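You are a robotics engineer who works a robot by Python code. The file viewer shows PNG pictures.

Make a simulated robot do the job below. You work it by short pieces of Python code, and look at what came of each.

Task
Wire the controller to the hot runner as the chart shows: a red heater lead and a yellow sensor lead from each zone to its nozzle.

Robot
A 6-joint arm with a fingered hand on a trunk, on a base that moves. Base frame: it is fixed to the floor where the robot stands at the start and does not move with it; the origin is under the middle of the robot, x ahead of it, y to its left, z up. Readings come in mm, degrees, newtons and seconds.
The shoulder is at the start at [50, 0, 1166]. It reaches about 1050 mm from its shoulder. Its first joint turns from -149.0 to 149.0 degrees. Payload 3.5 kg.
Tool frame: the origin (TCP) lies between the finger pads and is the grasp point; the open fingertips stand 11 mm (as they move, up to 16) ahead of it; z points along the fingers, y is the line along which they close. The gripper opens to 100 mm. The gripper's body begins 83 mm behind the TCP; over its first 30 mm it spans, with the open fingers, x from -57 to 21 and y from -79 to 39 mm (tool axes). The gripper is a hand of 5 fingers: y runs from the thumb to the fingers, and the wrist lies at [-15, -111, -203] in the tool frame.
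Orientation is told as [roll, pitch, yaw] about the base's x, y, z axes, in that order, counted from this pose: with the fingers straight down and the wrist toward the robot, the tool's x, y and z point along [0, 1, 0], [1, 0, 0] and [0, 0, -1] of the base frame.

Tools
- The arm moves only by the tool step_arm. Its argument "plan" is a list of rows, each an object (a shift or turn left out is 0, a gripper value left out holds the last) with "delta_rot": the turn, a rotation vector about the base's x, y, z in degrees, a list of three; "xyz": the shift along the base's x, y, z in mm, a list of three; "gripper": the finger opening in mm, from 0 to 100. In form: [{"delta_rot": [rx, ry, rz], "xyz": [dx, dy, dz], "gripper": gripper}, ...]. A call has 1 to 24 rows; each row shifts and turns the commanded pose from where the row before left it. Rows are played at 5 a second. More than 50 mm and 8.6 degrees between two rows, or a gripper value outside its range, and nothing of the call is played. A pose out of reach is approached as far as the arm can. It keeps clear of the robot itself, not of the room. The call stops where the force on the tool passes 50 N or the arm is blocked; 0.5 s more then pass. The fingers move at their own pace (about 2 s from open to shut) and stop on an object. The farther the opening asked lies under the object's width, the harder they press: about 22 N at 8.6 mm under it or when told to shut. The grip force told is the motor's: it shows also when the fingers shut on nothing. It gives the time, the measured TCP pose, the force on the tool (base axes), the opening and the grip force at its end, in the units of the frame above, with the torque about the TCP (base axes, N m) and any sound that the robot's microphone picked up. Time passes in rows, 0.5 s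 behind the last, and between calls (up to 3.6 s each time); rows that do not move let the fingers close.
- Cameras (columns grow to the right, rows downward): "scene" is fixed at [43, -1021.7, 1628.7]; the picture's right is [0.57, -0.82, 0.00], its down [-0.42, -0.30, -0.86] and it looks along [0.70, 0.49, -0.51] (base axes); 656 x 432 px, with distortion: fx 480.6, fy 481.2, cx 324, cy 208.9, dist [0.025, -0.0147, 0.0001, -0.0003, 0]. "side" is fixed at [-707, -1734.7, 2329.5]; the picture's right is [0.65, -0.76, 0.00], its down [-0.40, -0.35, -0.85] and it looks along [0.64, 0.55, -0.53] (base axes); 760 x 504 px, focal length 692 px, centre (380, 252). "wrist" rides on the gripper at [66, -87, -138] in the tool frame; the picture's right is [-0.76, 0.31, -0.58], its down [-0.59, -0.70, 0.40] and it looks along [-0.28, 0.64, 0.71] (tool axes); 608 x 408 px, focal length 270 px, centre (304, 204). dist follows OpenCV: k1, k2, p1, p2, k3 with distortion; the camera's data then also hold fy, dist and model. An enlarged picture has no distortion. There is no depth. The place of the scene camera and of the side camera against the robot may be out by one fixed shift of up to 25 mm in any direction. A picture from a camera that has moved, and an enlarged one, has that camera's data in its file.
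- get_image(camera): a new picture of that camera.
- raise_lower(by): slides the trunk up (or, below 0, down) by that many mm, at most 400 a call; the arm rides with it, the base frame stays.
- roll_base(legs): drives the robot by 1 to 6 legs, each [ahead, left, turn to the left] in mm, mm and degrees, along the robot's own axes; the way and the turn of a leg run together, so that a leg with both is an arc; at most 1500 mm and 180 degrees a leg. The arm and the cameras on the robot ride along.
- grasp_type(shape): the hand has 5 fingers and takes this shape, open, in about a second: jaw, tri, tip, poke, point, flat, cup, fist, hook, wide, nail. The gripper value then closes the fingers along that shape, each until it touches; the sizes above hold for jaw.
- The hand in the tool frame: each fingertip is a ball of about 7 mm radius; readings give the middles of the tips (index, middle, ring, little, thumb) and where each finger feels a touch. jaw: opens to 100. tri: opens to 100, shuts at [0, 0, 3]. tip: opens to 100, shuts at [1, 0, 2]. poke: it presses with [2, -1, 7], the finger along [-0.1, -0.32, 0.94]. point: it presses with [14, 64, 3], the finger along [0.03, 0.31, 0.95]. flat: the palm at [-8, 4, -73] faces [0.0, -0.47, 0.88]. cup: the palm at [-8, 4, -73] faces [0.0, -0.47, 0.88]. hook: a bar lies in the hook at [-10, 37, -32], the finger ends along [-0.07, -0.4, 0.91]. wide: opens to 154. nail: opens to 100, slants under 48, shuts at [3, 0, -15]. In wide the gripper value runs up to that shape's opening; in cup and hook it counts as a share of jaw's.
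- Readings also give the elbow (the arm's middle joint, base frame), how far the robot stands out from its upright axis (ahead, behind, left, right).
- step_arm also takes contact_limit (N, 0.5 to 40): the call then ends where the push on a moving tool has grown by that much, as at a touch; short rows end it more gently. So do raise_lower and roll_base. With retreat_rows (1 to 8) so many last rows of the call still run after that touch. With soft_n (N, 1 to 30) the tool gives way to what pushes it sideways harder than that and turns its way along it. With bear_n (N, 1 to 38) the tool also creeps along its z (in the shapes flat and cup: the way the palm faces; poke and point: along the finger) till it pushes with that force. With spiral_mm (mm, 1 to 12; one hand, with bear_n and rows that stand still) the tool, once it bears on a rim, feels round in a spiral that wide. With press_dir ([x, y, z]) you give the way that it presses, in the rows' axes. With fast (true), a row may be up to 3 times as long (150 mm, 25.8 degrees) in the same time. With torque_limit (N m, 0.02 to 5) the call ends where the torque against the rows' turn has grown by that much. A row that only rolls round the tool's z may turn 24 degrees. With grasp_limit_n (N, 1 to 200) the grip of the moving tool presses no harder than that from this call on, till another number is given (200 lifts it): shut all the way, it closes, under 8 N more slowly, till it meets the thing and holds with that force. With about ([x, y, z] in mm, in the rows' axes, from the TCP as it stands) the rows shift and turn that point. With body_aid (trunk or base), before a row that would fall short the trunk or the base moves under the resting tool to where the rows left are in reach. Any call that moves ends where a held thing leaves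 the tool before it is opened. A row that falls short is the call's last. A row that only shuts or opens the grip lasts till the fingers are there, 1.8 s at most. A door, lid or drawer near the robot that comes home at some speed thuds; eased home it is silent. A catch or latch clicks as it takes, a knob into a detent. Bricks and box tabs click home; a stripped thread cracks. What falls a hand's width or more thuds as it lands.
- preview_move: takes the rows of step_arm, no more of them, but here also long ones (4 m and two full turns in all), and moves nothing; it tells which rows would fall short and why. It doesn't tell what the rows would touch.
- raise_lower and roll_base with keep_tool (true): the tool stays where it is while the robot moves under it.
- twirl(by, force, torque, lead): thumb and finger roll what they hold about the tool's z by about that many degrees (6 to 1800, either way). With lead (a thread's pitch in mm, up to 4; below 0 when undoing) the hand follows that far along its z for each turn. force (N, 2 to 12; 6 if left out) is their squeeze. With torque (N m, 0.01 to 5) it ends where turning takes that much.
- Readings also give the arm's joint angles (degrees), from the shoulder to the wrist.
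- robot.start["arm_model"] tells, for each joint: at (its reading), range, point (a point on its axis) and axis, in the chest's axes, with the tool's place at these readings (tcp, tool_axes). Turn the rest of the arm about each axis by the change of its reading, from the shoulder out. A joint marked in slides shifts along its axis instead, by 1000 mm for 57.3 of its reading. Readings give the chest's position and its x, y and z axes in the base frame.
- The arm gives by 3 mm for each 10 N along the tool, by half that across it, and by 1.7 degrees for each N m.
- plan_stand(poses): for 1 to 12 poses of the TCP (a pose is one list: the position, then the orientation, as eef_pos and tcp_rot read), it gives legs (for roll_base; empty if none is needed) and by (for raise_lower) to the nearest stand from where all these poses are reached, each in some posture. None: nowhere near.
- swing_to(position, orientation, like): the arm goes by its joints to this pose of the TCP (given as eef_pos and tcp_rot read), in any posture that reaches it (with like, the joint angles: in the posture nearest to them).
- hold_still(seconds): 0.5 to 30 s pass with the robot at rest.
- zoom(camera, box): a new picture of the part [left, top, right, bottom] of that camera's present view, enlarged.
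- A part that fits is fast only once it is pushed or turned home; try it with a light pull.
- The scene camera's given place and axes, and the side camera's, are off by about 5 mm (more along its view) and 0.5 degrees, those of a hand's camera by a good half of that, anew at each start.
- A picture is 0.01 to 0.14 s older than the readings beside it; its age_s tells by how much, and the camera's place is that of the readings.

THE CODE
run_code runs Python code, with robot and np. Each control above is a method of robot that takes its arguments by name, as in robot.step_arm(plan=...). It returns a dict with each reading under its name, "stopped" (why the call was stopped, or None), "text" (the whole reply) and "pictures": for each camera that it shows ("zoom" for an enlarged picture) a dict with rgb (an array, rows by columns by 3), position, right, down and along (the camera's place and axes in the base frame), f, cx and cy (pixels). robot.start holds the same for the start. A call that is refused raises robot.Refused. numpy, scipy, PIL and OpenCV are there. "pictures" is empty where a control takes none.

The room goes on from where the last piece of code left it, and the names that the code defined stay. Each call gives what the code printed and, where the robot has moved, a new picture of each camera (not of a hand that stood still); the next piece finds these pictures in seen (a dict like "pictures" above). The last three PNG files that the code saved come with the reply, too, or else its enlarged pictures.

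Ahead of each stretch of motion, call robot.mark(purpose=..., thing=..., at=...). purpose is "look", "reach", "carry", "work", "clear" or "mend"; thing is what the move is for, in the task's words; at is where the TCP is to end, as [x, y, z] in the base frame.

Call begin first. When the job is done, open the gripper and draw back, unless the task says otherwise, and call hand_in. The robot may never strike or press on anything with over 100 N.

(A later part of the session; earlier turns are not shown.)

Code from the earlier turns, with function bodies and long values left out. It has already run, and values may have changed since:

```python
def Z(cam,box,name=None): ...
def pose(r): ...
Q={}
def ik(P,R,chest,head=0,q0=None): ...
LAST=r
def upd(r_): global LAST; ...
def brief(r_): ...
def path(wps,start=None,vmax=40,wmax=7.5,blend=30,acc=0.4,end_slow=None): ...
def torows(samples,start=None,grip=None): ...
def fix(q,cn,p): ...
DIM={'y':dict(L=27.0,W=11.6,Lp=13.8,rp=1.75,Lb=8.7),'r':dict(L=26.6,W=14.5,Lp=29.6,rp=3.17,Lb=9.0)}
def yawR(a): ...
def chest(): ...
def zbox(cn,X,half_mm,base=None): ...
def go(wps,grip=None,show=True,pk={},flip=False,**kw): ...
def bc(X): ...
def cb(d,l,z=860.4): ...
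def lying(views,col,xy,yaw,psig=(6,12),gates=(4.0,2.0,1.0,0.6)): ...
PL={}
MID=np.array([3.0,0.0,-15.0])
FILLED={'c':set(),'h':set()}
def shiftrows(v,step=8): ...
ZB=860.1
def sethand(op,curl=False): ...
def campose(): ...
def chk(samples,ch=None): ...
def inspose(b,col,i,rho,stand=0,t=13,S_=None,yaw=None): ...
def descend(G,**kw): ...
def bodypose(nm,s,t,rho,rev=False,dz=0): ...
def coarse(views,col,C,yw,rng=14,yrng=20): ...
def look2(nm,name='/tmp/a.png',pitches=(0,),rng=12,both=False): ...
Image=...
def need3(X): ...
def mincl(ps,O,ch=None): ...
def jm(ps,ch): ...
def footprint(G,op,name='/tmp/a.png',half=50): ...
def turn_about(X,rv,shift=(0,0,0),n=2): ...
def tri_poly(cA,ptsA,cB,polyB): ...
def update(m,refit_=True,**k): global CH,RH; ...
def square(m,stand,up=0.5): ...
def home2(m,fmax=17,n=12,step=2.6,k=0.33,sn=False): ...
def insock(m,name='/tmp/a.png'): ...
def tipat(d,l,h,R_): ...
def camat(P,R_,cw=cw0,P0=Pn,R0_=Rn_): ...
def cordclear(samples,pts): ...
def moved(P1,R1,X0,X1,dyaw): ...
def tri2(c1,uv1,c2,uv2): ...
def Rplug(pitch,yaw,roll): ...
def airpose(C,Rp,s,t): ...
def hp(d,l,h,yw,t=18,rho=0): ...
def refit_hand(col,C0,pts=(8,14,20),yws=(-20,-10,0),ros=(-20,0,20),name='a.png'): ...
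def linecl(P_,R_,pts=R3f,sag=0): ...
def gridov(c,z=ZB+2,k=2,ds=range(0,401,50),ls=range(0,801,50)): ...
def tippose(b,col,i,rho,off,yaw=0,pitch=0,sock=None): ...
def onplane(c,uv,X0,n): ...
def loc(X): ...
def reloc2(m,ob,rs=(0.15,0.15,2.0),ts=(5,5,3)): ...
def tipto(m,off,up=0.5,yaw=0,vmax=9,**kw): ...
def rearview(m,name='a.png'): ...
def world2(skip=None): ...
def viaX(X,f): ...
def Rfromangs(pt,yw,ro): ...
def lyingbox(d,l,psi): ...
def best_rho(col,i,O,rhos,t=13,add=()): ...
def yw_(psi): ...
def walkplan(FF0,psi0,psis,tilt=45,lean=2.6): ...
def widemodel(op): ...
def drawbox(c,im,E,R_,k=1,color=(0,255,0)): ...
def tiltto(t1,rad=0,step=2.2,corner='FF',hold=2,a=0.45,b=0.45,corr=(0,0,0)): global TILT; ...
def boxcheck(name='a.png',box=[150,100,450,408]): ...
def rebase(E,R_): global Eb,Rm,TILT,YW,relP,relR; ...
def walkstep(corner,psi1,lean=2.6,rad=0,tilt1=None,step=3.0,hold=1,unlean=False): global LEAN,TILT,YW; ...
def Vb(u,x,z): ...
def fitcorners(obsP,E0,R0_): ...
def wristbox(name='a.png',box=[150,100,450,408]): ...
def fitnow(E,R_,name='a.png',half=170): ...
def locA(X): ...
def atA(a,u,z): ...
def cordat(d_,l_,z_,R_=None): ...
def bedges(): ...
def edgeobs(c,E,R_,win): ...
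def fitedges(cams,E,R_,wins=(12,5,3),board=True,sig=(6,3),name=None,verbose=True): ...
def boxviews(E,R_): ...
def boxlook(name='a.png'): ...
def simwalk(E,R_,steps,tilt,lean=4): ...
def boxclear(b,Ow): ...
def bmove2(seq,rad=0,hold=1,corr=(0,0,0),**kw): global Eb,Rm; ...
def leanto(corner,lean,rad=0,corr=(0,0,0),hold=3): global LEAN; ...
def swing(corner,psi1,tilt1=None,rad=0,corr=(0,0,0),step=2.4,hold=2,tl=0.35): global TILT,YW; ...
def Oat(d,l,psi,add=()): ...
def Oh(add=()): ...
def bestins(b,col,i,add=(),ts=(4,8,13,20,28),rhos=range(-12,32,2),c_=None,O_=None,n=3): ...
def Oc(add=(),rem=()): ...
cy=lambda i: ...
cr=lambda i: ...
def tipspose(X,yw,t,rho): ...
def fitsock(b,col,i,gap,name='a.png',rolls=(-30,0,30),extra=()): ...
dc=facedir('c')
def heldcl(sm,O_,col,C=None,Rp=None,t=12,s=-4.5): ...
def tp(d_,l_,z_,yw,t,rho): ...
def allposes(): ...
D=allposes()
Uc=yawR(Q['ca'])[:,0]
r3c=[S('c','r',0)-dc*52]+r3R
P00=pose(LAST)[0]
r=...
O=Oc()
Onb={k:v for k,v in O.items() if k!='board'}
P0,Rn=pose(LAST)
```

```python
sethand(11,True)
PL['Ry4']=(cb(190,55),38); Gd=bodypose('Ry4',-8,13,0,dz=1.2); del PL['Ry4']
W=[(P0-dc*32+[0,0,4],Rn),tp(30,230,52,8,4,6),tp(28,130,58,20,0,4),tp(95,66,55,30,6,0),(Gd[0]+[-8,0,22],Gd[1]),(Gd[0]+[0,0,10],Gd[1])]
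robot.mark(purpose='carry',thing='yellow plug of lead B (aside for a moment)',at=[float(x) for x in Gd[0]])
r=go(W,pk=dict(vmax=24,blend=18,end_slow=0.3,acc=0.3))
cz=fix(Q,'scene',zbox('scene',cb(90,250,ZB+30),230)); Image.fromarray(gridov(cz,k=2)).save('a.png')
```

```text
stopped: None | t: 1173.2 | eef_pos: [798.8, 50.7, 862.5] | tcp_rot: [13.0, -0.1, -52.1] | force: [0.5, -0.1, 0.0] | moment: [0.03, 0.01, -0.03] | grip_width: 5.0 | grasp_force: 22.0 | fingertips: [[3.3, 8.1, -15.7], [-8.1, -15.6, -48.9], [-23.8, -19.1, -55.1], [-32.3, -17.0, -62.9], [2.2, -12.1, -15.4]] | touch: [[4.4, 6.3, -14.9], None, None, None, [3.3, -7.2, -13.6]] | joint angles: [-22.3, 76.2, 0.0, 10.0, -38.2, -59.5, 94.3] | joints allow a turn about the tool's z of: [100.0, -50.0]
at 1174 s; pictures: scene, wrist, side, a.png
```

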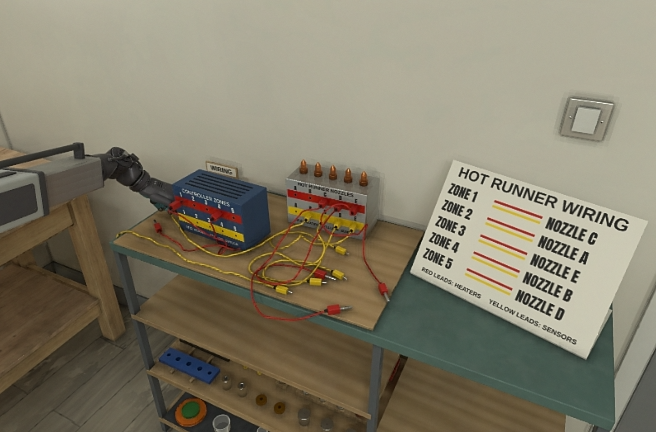

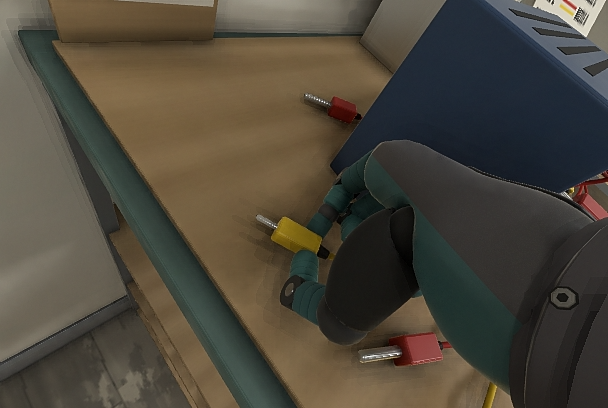

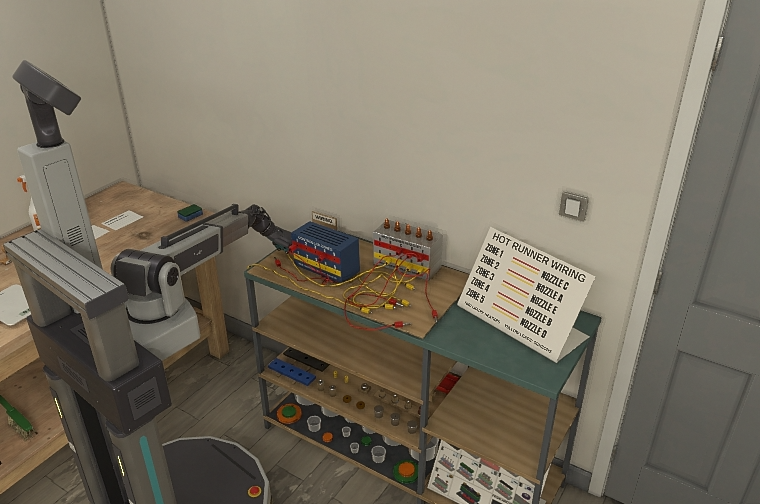

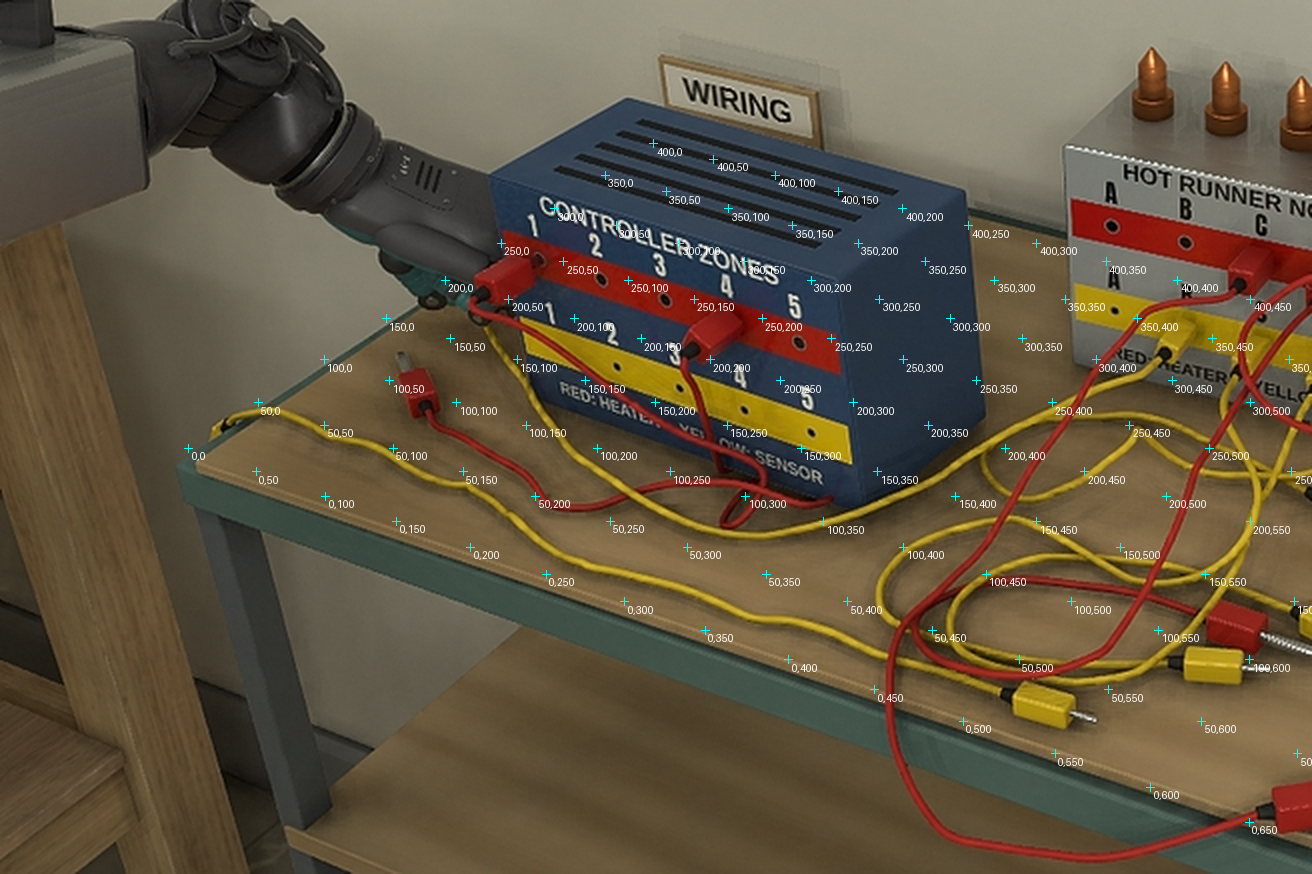

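```python
cw=fix(Q,'wrist',zbox('wrist',cb(280,204,ZB+8),45)); C1,y1=coarse([cw],'r',cb(280,204,ZB+8),52,25); C2,y2,n=lying([cw],'r',C1[:2],y1); print('Lr4',bc(C2).round(),round(y2),n); PL['Lr4']=(C2,y2)
r=descend(Gd,contact_limit=4)
r=upd(robot.step_arm(plan=[{'gripper':22}])); sethand(22)
robot.mark(purpose='clear',thing='yellow plug of lead B',at=[float(x) for x in pose(LAST)[0]+[0,0,40]])
r=upd(robot.step_arm(plan=shiftrows([0,0,12],12)+shiftrows([0,0,26],26))); print(r['force'])
PL['Ry4']=(cb(190,55),38)
C_,y_,_=look2('Ry4',name='a.png',rng=25); PL['Ry4']=(C_,y_); print(bc(C_))
```

```text
Lr4 [281. 201.] 56 [(358, 37)]
down [798.8, 47.2, 852.7] [1.0, -0.2, 0.9] [[4.5, 6.4, -14.7], None, None, None, [3.0, -7.4, -13.8]] None
[0.4, 0.1, -0.3]
Ry4 was [805.3  52.1] 38 now [809.8  44.  866.6] pitch,yaw,roll [ 0.1 42.  -0. ] [(216, 5)] 28.8
[193.2  63.7]
at 1177 s; pictures: scene, wrist, side, a.png
```

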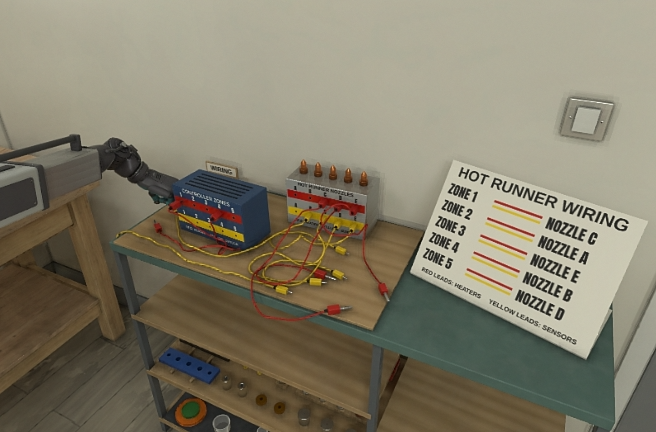

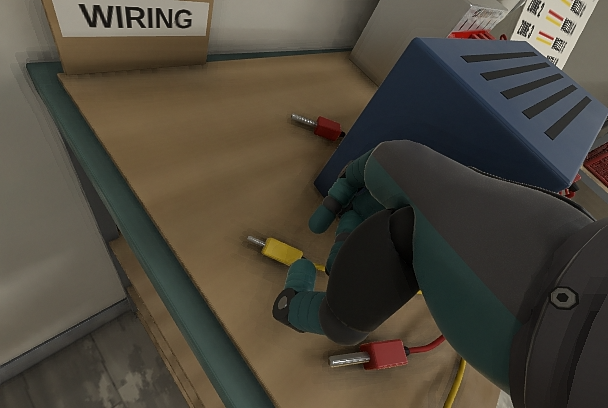

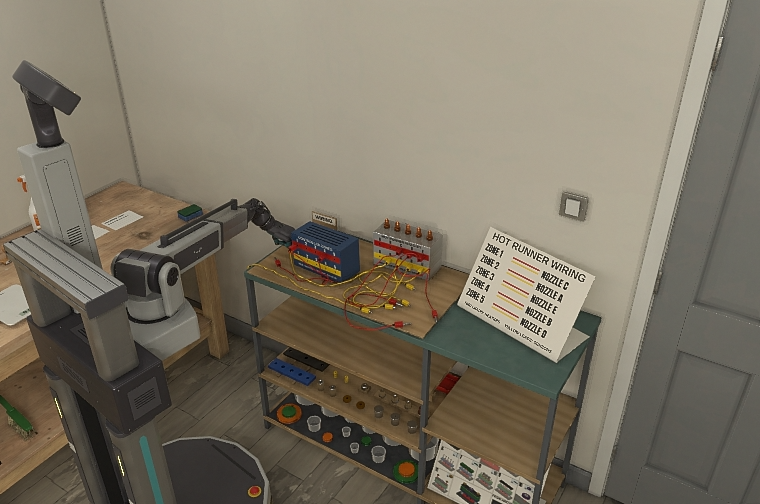

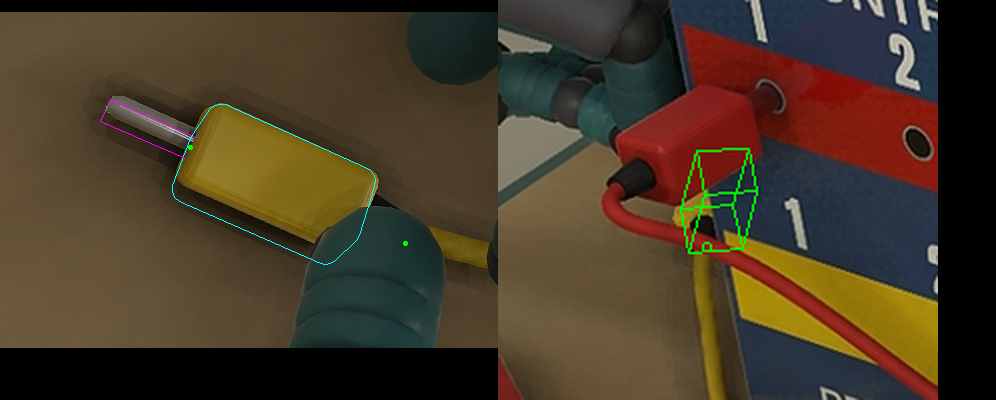

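```python
cs=fix(Q,'scene',zbox('scene',cb(25,528,ZB+6),30)); C1,y1=coarse([cs],'y',cb(25,528,ZB+6.5),-77,14); C2,y2,n=lying([cs],'y',C1[:2],y1); print(bc(C2).round(),round(y2),n); PL['Ry1']=(C2,y2)
for nm,(d_,l_,yw) in dict(Rr5=(128,745,-135),Ry5=(228,585,-97),Ry3=(132,628,-85),Rr2=(112,583,-75),Ry2=(88,587,-62),Rr1=(20,665,-55)).items():
    cs_=fix(Q,'scene',zbox('scene',cb(d_,l_,ZB+6),30)); C1,y1=coarse([cs_],nm[1],cb(d_,l_,ZB+DIM[nm[1]]['W']/2),yw,14); C2,y2,n=lying([cs_],nm[1],C1[:2],y1); print(nm,bc(C2).round(),round(y2),n); PL[nm]=(C2,y2)
cz=fix(Q,'scene',zbox('scene',cb(70,550,ZB+10),100)); im=Image.fromarray(gridov(cz,k=2)); im.save('a.png')
sethand(22); O=world2('Ry1'); Onb={k:v for k,v in O.items() if k!='board'}
for c_ in ((46,-144,1213),(86,-144,1213),(96,-170,1213)):
    G=bodypose('Ry1',-5,8,3); print(c_,jm([G,(G[0]+[0,0,30],G[1])],c_),ik(*G,np.array(c_,float)).round(),mincl([G],Onb),[ik(*p,np.array(c_,float)).round() for p in D['Ay']])
```

```text
[ 22. 531.] -78 [(188, 24)]
Rr5 [129. 746.] -133 [(181, 20)]
Ry5 [227. 590.] -93 [(158, 23)]
Ry3 [133. 627.] -94 [(164, 23)]
Rr2 [112. 587.] -82 [(187, 32)]
Ry2 [ 83. 589.] -62 [(193, 24)]
Rr1 [ 14. 671.] -43 [(219, 37)]
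(46, -144, 1213) 8 [  18.   78.    0.   16.  -23. -104.  152.] (40, '', 0) [array([  8.,  82.,   0.,  17., -21., -69.,  79.]), array([  7.,  83.,   0.,  19., -21., -70.,  80.])]
(86, -144, 1213) 9 [  19.   77.    0.   14.  -23. -103.  151.] (40, '', 0) [array([  8.,  82.,   0.,  14., -21., -69.,  79.]), array([  7.,  82.,   0.,  16., -21., -69.,  80.])]
(96, -170, 1213) 8 [  17.   77.    0.   13.  -23. -104.  153.] (40, '', 0) [array([  6.,  82.,   0.,  14., -21., -69.,  81.]), array([  5.,  82.,   0.,  16., -22., -70.,  82.])]
at 1177 s; pictures: a.png
```

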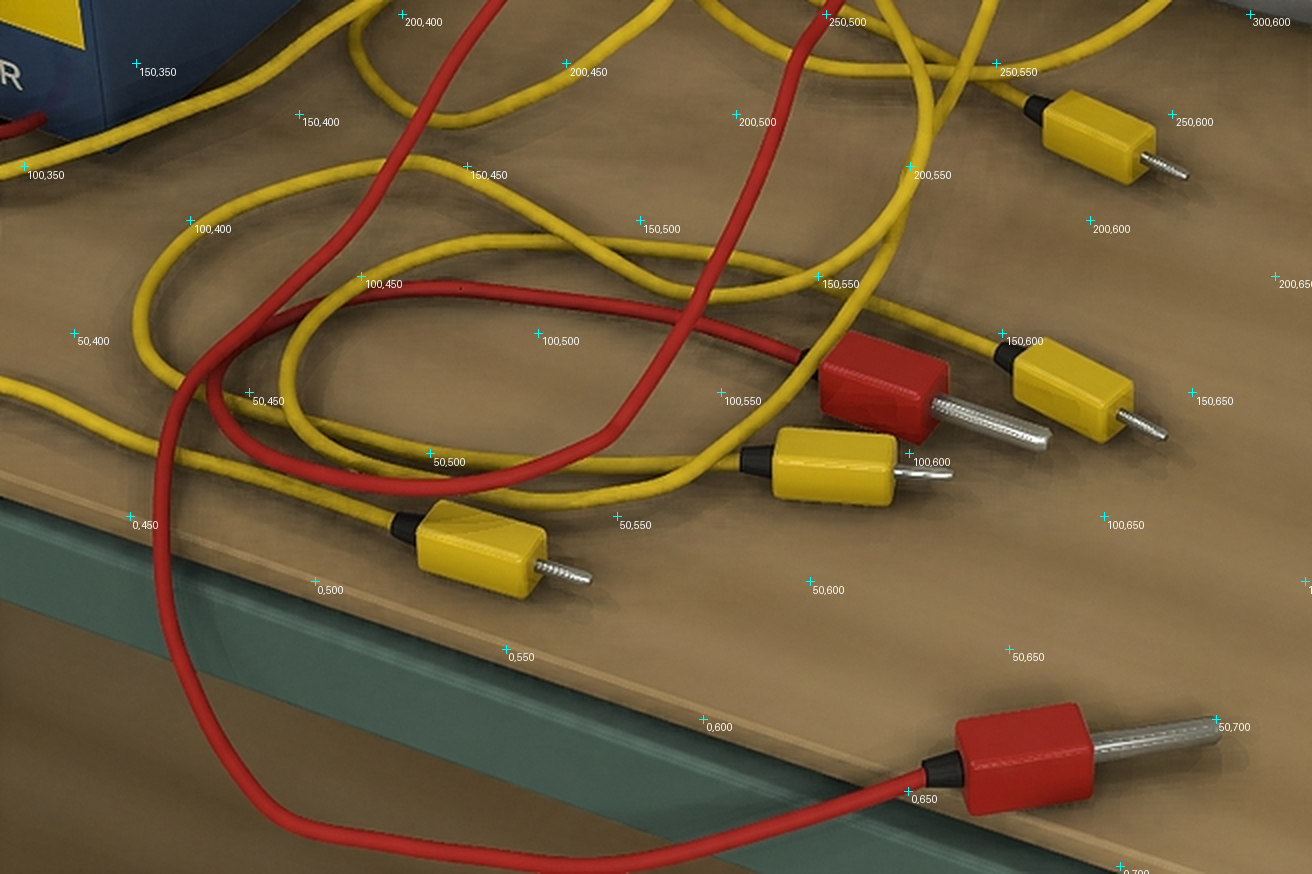

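```python
G=bodypose('Ry1',-5,8,3); H=(G[0]+[0,0,42],G[1])
W=[tp(170,55,190,32,6,0),tp(110,300,215,-15,4,3),tp(35,500,130,-68,8,3),H]
sm=path(W,vmax=40,end_slow=0.25); print(chk(sm),mincl(sm,Onb),jm(sm,chest()[0]))
robot.mark(purpose='reach',thing='yellow plug for nozzle A',at=[float(x) for x in G[0]])
assert not chk(sm) and mincl(sm,Onb)[0]>8
r=go(W,grip=22,pk=dict(vmax=40,end_slow=0.25))
C_,y_,Rp_=look2('Ry1',name='a.png'); PL['Ry1']=(C_,y_)
G=bodypose('Ry1',-5,8,3); footprint(G,22,'b.png',half=60)
cz=fix(Q,'scene',zbox('scene',cb(30,520,ZB+15),60)); Image.fromarray(np.asarray(cz['rgb'])).save('c.png')
```

```text
[] (14.6, 'c', 13) 5
stopped: None | t: 1182.3 | eef_pos: [711.6, -436.3, 895.3] | tcp_rot: [7.8, 3.1, -167.5] | force: [-0.2, -0.4, 0.1] | moment: [0.01, -0.03, 0.03] | grip_width: 22.3 | grasp_force: 0.0 | fingertips: [[2.8, 17.9, -14.2], [-8.9, -12.1, -32.1], [-23.0, -16.9, -41.4], [-32.9, -15.5, -49.5], [2.9, -19.2, -14.8]] | joint angles: [18.3, 81.2, 0.0, 15.4, -23.2, -107.3, 150.6] | joints allow a turn about the tool's z of: [20.0, -310.0]
Ry1 was [ 710.8 -443.6] -77.6 now [ 711.9 -439.8  866.6] pitch,yaw,roll [  0.  -77.8   0.2] [(261, 24)] 14.4
tip z 8.9
tip z 6.5
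at 1182 s; pictures: scene, wrist, side, a.png, b.png, c.png
```

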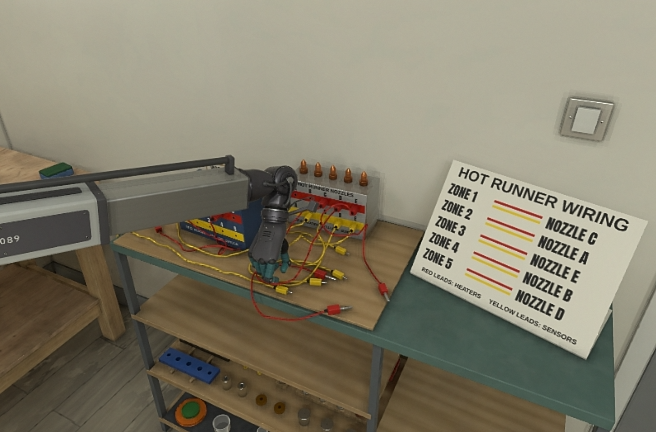

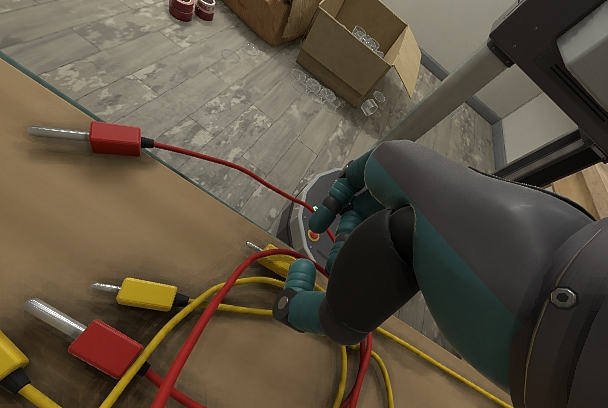

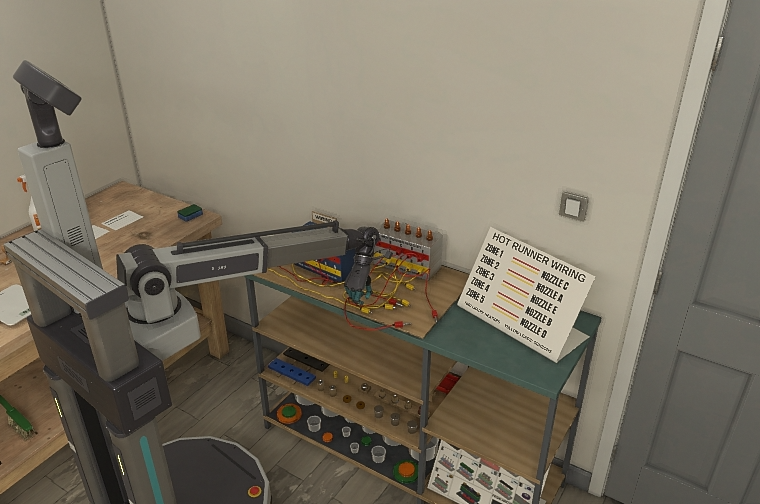

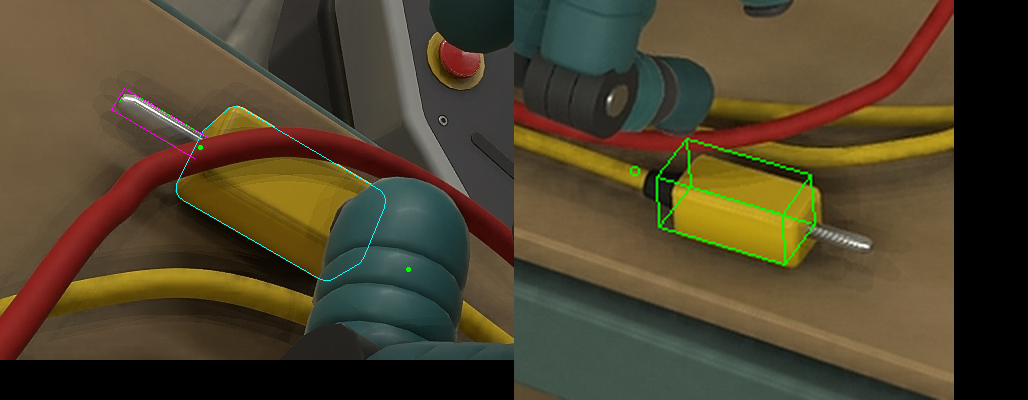

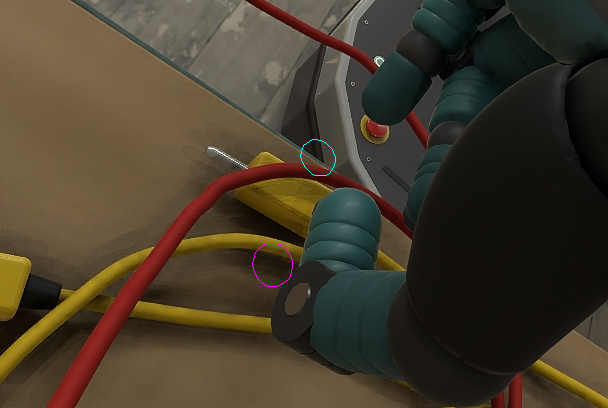

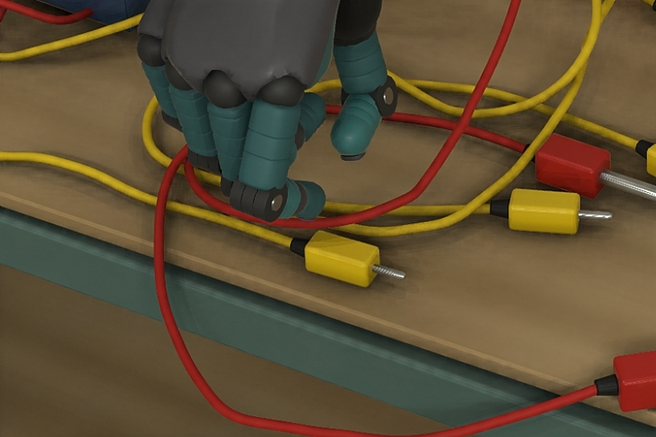

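```python
X=G[0]+G[1]@MID; cw=fix(Q,'wrist',zbox('wrist',X,60))
czs=dict(cz); czs['position']=cz['position']+(C_-np.array([710.8,-443.6,C_[2]]))
Rp1=yawR(y_)
def rel(X): v=Rp1.T@(X-C_); return np.round([v[0],v[1],X[2]-ZB],1)
poly=np.array([(515,0),(490,70),(455,140),(420,190),(370,213),(310,224),(260,221),(220,205),(195,183),(187,158)]); r2b=[]
for e,X in tri_poly(cw,[(75,380),(130,295),(180,220),(225,183),(270,172),(315,171),(360,187),(400,213)],czs,poly): r2b.append(X); print('r2',round(e,1),rel(X))
poly=np.array([(580,40),(560,110),(520,160),(470,207),(420,228),(370,231),(330,227),(280,210)])
for e,X in tri_poly(cw,[(30,345),(100,280),(170,247),(240,240),(295,252)],czs,poly): print('y3',round(e,1),rel(X))
```

```text
r2 0.0 [32.2 70.4 58.8]
r2 0.0 [30.2 52.7 47.9]
r2 0.0 [27.9 32.6 39.7]
r2 0.0 [21.9 17.1 32.9]
r2 0.1 [12.5  7.2 29.9]
r2 0.0 [ 1.1 -0.7 28.1]
r2 0.1 [-13.9  -5.6  24.2]
r2 0.0 [-29.3  -6.7  21.1]
y3 0.0 [40.6 63.8 13.2]
y3 0.1 [34.6 44.7  9.7]
y3 0.0 [23.5 29.6  8.8]
y3 0.1 [ 7.5 19.   8.7]
y3 0.1 [-8.3 14.1  8.4]
at 1182 s; pictures: 2790_zoom.png
```

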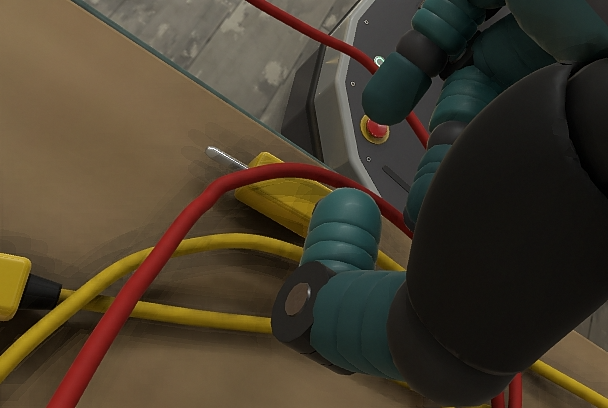

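```python
def pp(x,y,z,t=7,rho=0): X=C_+Rp1@[x,y,0]; X[2]=ZB+z; return tipspose(X,y_,t,rho)
Pc,Rc,Pn,Rn=campose()
W=[pp(15,-52,50,7,0),pp(23,-60,24,7,-2),pp(23,-30,22,7,-2),pp(23,-1,21.5,7,-1)]
sm=path(W,start=(Pc,Rc),vmax=15,blend=6); print(chk(sm),mincl(sm,world2()))
r=upd(robot.step_arm(plan=torows(sm,start=(Pc,Rc),grip=19))); brief(r)
cw=fix(Q,'wrist',Z('wrist',[200,170,400,304],'a.png'))
cz=fix(Q,'scene',zbox('scene',cb(30,530,ZB+15),60)); Image.fromarray(np.asarray(cz['rgb'])).save('c.png')
```

```text
[] (5.5, 'Ry1', 0)
stopped: None | t: 1185.1 | eef_pos: [714.0, -461.8, 866.2] | tcp_rot: [7.1, -1.2, -168.0] | force: [-0.5, 0.4, 0.5] | moment: [0.01, 0.01, 0.04] | grip_width: 18.8 | grasp_force: 0.1 | fingertips: [[3.0, 17.2, -14.4], [-7.7, -10.9, -31.9], [-23.0, -16.9, -41.4], [-32.9, -15.5, -49.5], [3.1, -16.7, -14.8]] | joint angles: [19.7, 78.9, 0.0, 17.2, -25.3, -108.4, 149.3] | joints allow a turn about the tool's z of: [20.0, -310.0]
at 1185 s; pictures: scene, wrist, side, a.png, c.png
```

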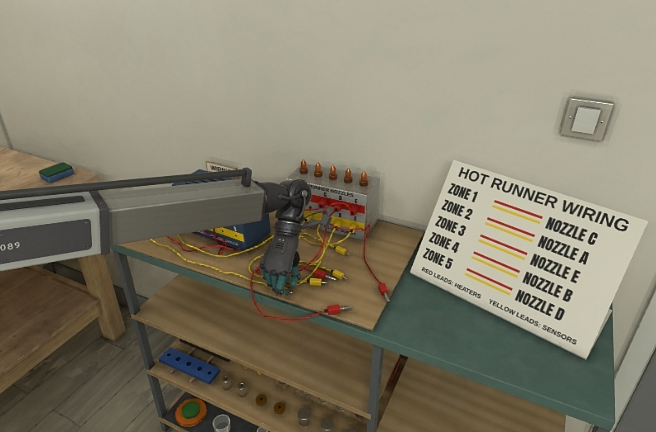

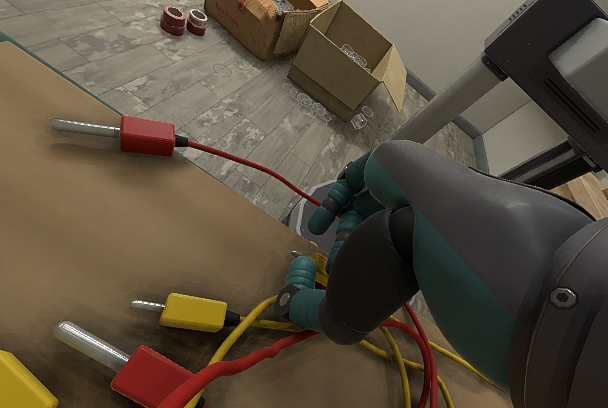

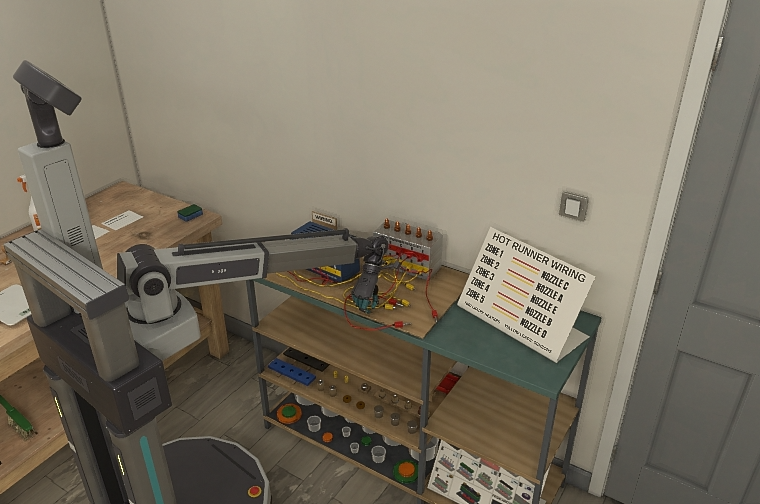

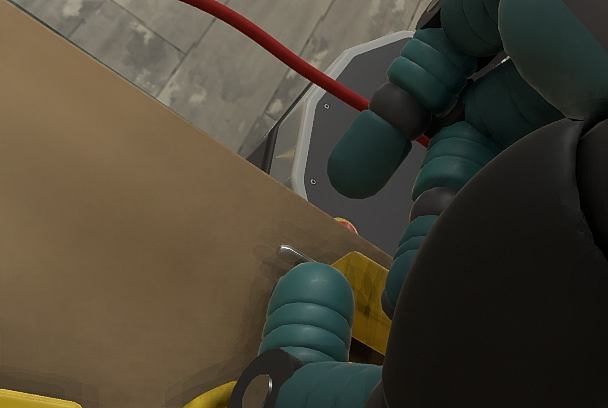

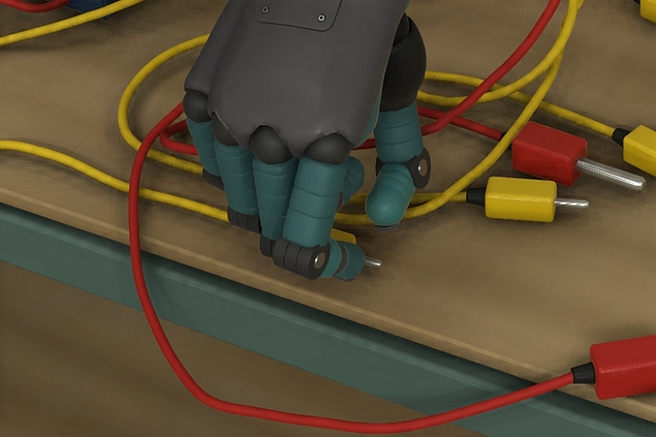

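```python
Pc,Rc,Pn,Rn=campose(); G=pp(-5,-0.8,7.0,7,0)
W=[pp(23,-1,8.0,7,0),pp(8,-0.8,7.6,7,0),G]
sm=path(W,start=(Pc,Rc),vmax=7,blend=3)
r=upd(robot.step_arm(plan=torows(sm,start=(Pc,Rc)),contact_limit=4)); brief(r)
Pc,Rc,Pn,Rn=campose(); print(Rp1.T@(Pc-G[0]))
cw=fix(Q,'wrist',Z('wrist',[230,195,380,296],'a.png'))
cz=fix(Q,'scene',zbox('scene',cb(30,530,ZB+15),60)); Image.fromarray(np.asarray(cz['rgb'])).save('c.png')
```

```text
stopped: stopped in row 7: the force on the tool changed by as much as was asked; the commanded pose now lies on the row's line, as far along as the tool got | t: 1187.3 | eef_pos: [712.9, -444.4, 852.9] | tcp_rot: [7.2, 0.2, -168.0] | force: [-0.8, 0.6, 2.1] | moment: [0.01, -0.06, -0.02] | grip_width: 19.7 | grasp_force: 0.1 | fingertips: [[3.0, 17.2, -14.4], [-7.7, -10.9, -31.9], [-23.0, -16.9, -41.4], [-32.9, -15.5, -49.5], [0.4, -17.4, -16.0]] | joint angles: [18.7, 77.9, 0.0, 16.7, -23.9, -106.8, 151.0] | joints allow a turn about the tool's z of: [20.0, -310.0] | stopped in row 7: the force on the tool changed by as much as was asked; the commanded pose now lies on the row's line, as far along as the tool got
[12.4 -0.7  1.5]
at 1188 s; pictures: scene, wrist, side, a.png, c.png
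```

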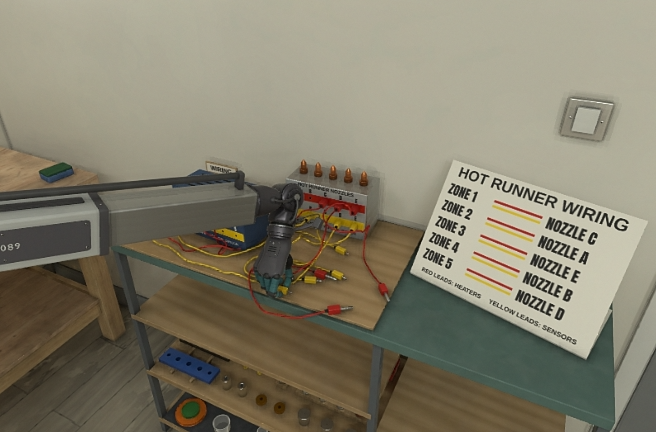

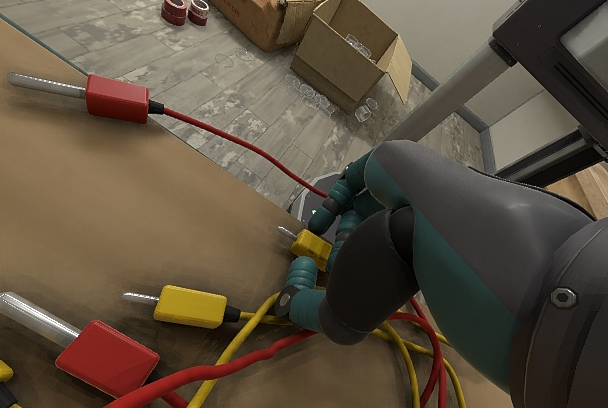

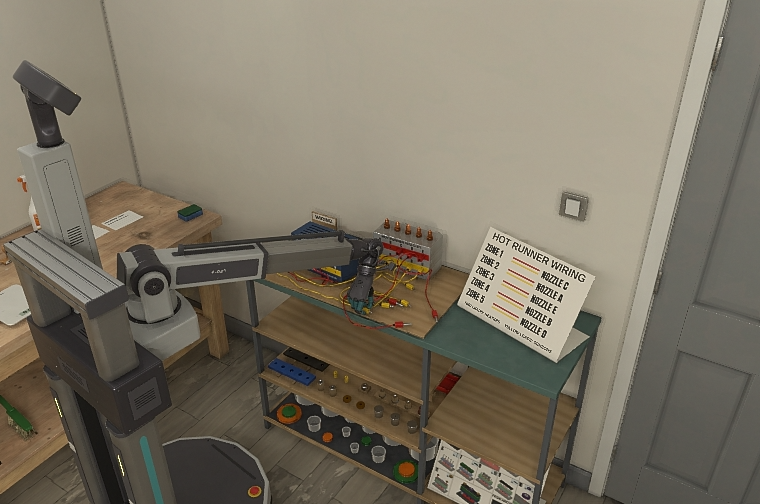

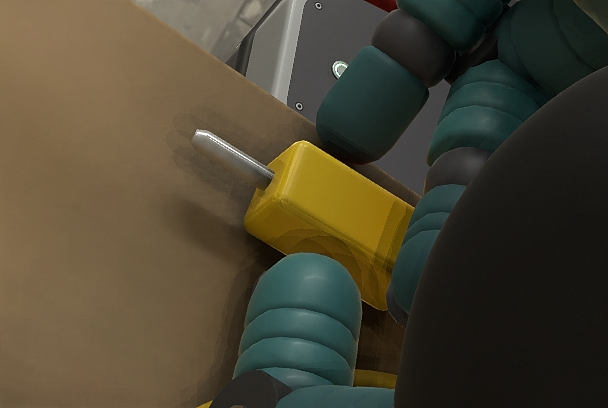

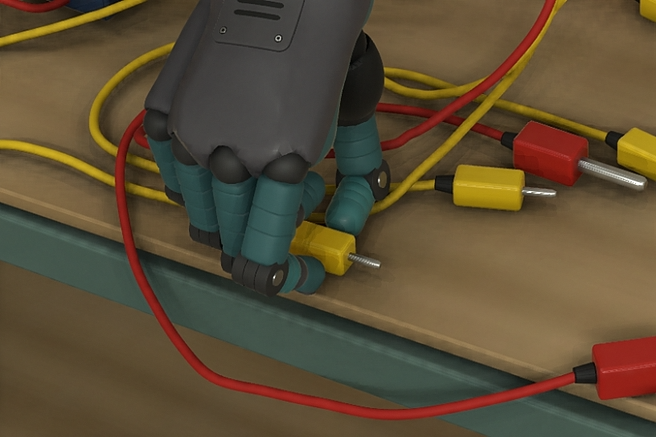

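```python
Pc,Rc,Pn,Rn=campose(); G=pp(-5,-1.5,8.2,7,5)
W=[pp(7,-1.8,9.0,7,5),G]
sm=path(W,start=(Pc,Rc),vmax=6,wmax=3,blend=2)
r=upd(robot.step_arm(plan=torows(sm,start=(Pc,Rc)),contact_limit=5)); brief(r)
Pc,Rc,Pn,Rn=campose(); print(Rp1.T@(Pc-G[0]))
cw=fix(Q,'wrist',Z('wrist',[230,195,380,296],'a.png'))
cz=fix(Q,'scene',zbox('scene',cb(30,530,ZB+15),60)); Image.fromarray(np.asarray(cz['rgb'])).save('c.png')
```

```text
stopped: stopped in row 6: the force on the tool changed by as much as was asked; the commanded pose now lies on the row's line, as far along as the tool got | t: 1190.8 | eef_pos: [710.2, -435.6, 852.6] | tcp_rot: [7.0, 4.9, -167.9] | force: [0.8, 0.4, 4.1] | moment: [-0.06, 0.08, 0.0] | grip_width: 18.2 | grasp_force: 0.1 | fingertips: [[3.7, 15.7, -14.9], [-7.7, -10.9, -31.9], [-23.0, -16.9, -41.4], [-32.9, -15.5, -49.5], [2.8, -17.0, -15.6]] | touch: [[5.8, 14.9, -5.7], None, None, None, None] | joint angles: [18.8, 78.2, 0.0, 15.5, -21.4, -103.3, 151.8] | joints allow a turn about the tool's z of: [20.0, -140.0] | stopped in row 6: the force on the tool changed by as much as was asked; the commanded pose now lies on the row's line, as far along as the tool got
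[ 3.7 -0.3 -0.3]
at 1191 s; pictures: scene, wrist, side, a.png, c.png
```

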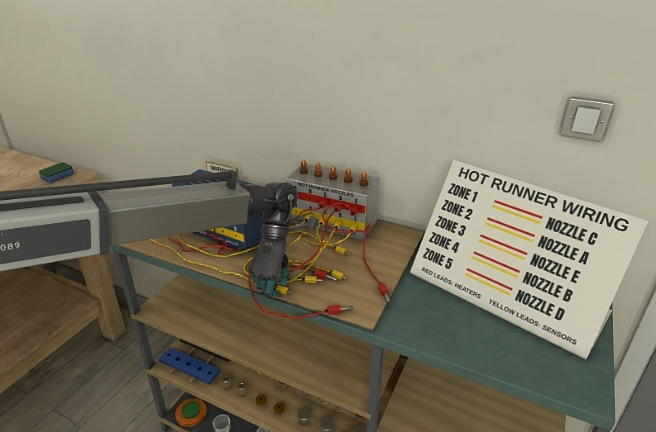

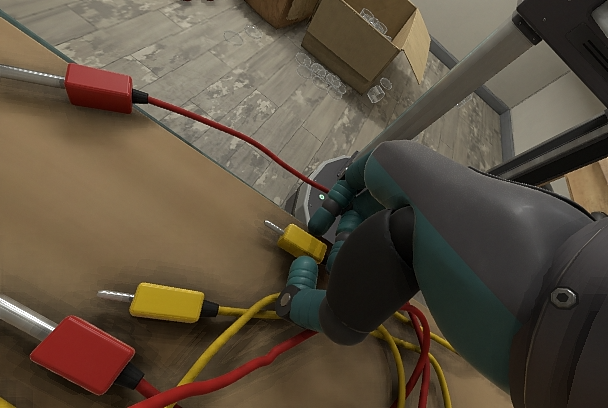

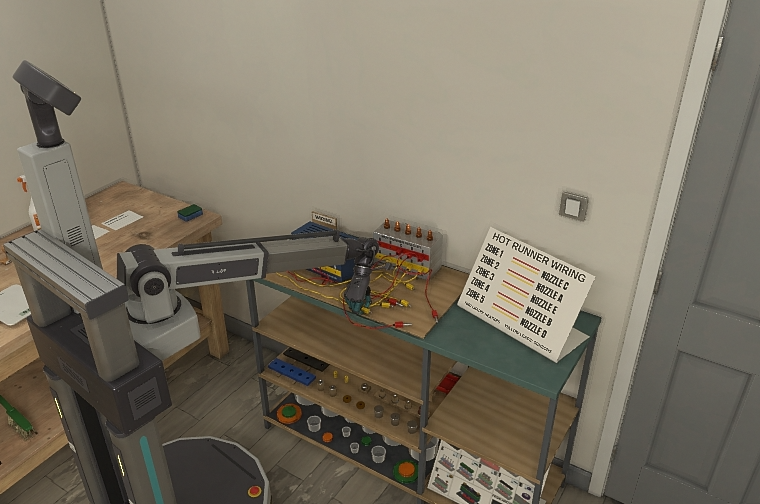

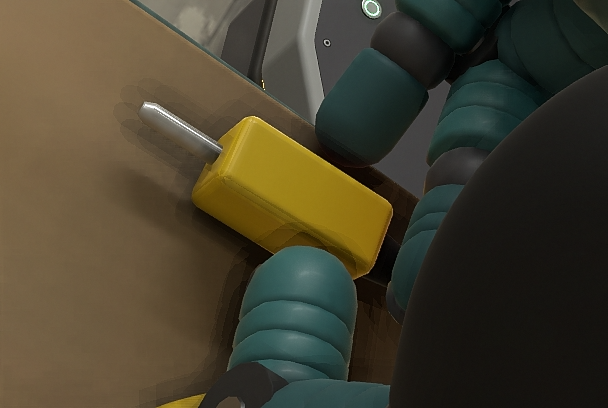

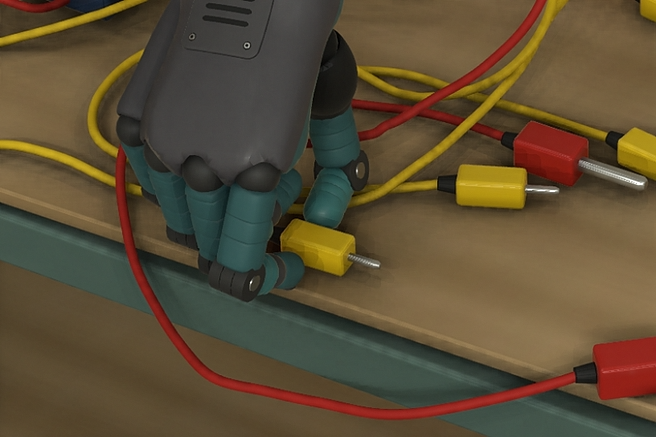

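```python
v=-Rp1[:,0]*3.5+[0,0,1.3]
r=upd(robot.step_arm(plan=[{'xyz':[float(x) for x in v]},{'gripper':0}],grasp_limit_n=18)); brief(r)
cw=fix(Q,'wrist',Z('wrist',[230,195,380,296],'a.png'))
```

```text
stopped: None | t: 1192.3 | eef_pos: [709.3, -430.4, 852.5] | tcp_rot: [6.9, 5.0, -167.9] | force: [-1.0, -0.2, -0.6] | moment: [0.02, 0.01, -0.01] | grip_width: 7.1 | grasp_force: 18.1 | fingertips: [[4.3, 9.6, -15.8], [-8.6, -14.5, -39.1], [-22.8, -17.7, -47.1], [-29.9, -18.1, -55.8], [3.5, -11.8, -14.7]] | touch: [[3.3, 6.2, -15.4], None, None, None, [2.2, -7.9, -14.9]] | joint angles: [18.6, 78.2, 0.0, 15.4, -21.1, -103.3, 152.0] | joints allow a turn about the tool's z of: [20.0, -140.0]
at 1192 s; pictures: scene, wrist, side, a.png
```

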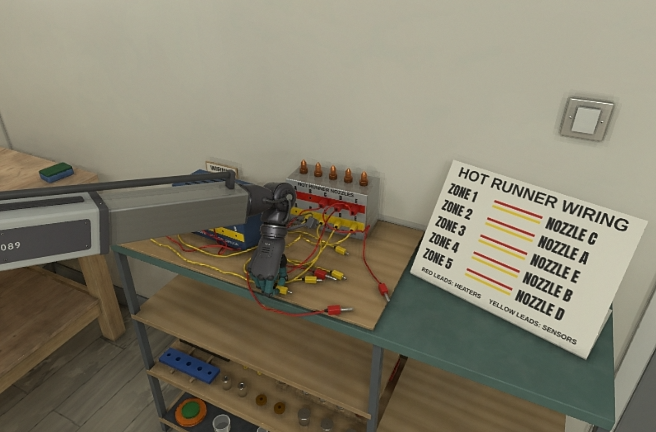

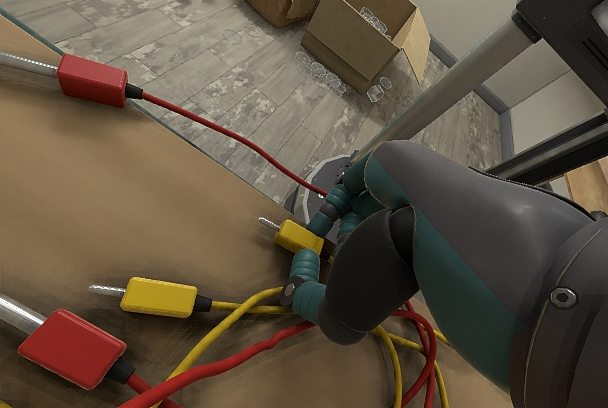

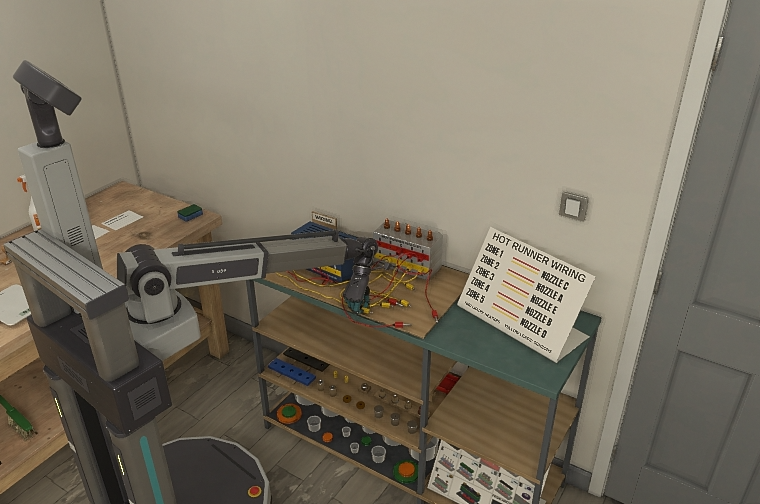

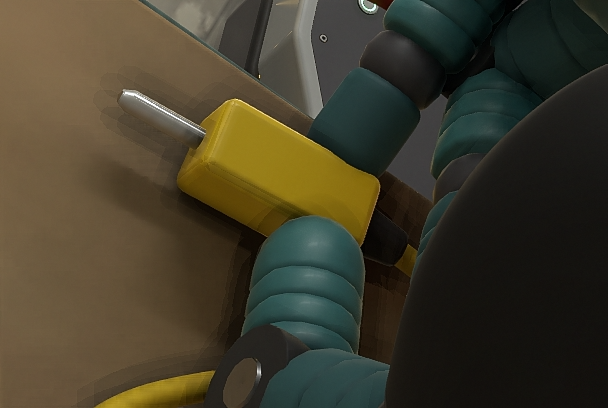

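```python
PL.pop('Ry1',None); sethand(11,True); O=world2(); Onb={k:v for k,v in O.items() if k!='board'}
P0,Rn=pose(LAST)
W=[(P0+[0,0,9],Rn),tp(18,545,48,-74,7,2),tp(30,610,58,-62,7,0),tp(48,660,62,-55,7,0)]
sm=path(W,vmax=12,blend=8); print(chk(sm),mincl(sm[2:],Onb),heldcl(sm[3:],Onb,'y',t=7),ik(*sm[-1],*chest()).round())
robot.mark(purpose='carry',thing='yellow plug for nozzle A',at=[float(x) for x in inspose('h','y',0,14,0,t=7)[0]])
assert not chk(sm)
r=go(W,pk=dict(vmax=12,blend=8),contact_limit=4)
cz=fix(Q,'scene',zbox('scene',cb(60,330,ZB+20),290)); Image.fromarray(gridov(cz,k=2)).save('a.png')
```

```text
[] (40, '', 0) (43.8, 'Rr1', 10) [ 24.  82.   0.  19. -35. -97. 124.]
stopped: stopped in row 8: the force on the tool changed by as much as was asked; the commanded pose now lies on the row's line, as far along as the tool got | t: 1196.2 | eef_pos: [716.8, -480.6, 897.5] | tcp_rot: [7.1, 1.2, -159.4] | force: [-0.2, -0.6, -1.2] | moment: [-0.02, 0.0, 0.0] | grip_width: 6.7 | grasp_force: 18.0 | fingertips: [[4.3, 9.6, -15.8], [-8.7, -16.1, -48.9], [-22.0, -19.7, -54.8], [-31.6, -16.6, -62.7], [3.5, -11.8, -14.7]] | touch: [[3.6, 6.1, -14.3], None, None, None, [2.9, -6.9, -15.0]] | joint angles: [20.6, 81.3, 0.0, 16.2, -28.2, -104.7, 140.1] | joints allow a turn about the tool's z of: [30.0, -300.0] | stopped in row 8: the force on the tool changed by as much as was asked; the commanded pose now lies on the row's line, as far along as the tool got
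at 1196 s; pictures: scene, wrist, side, a.png
```

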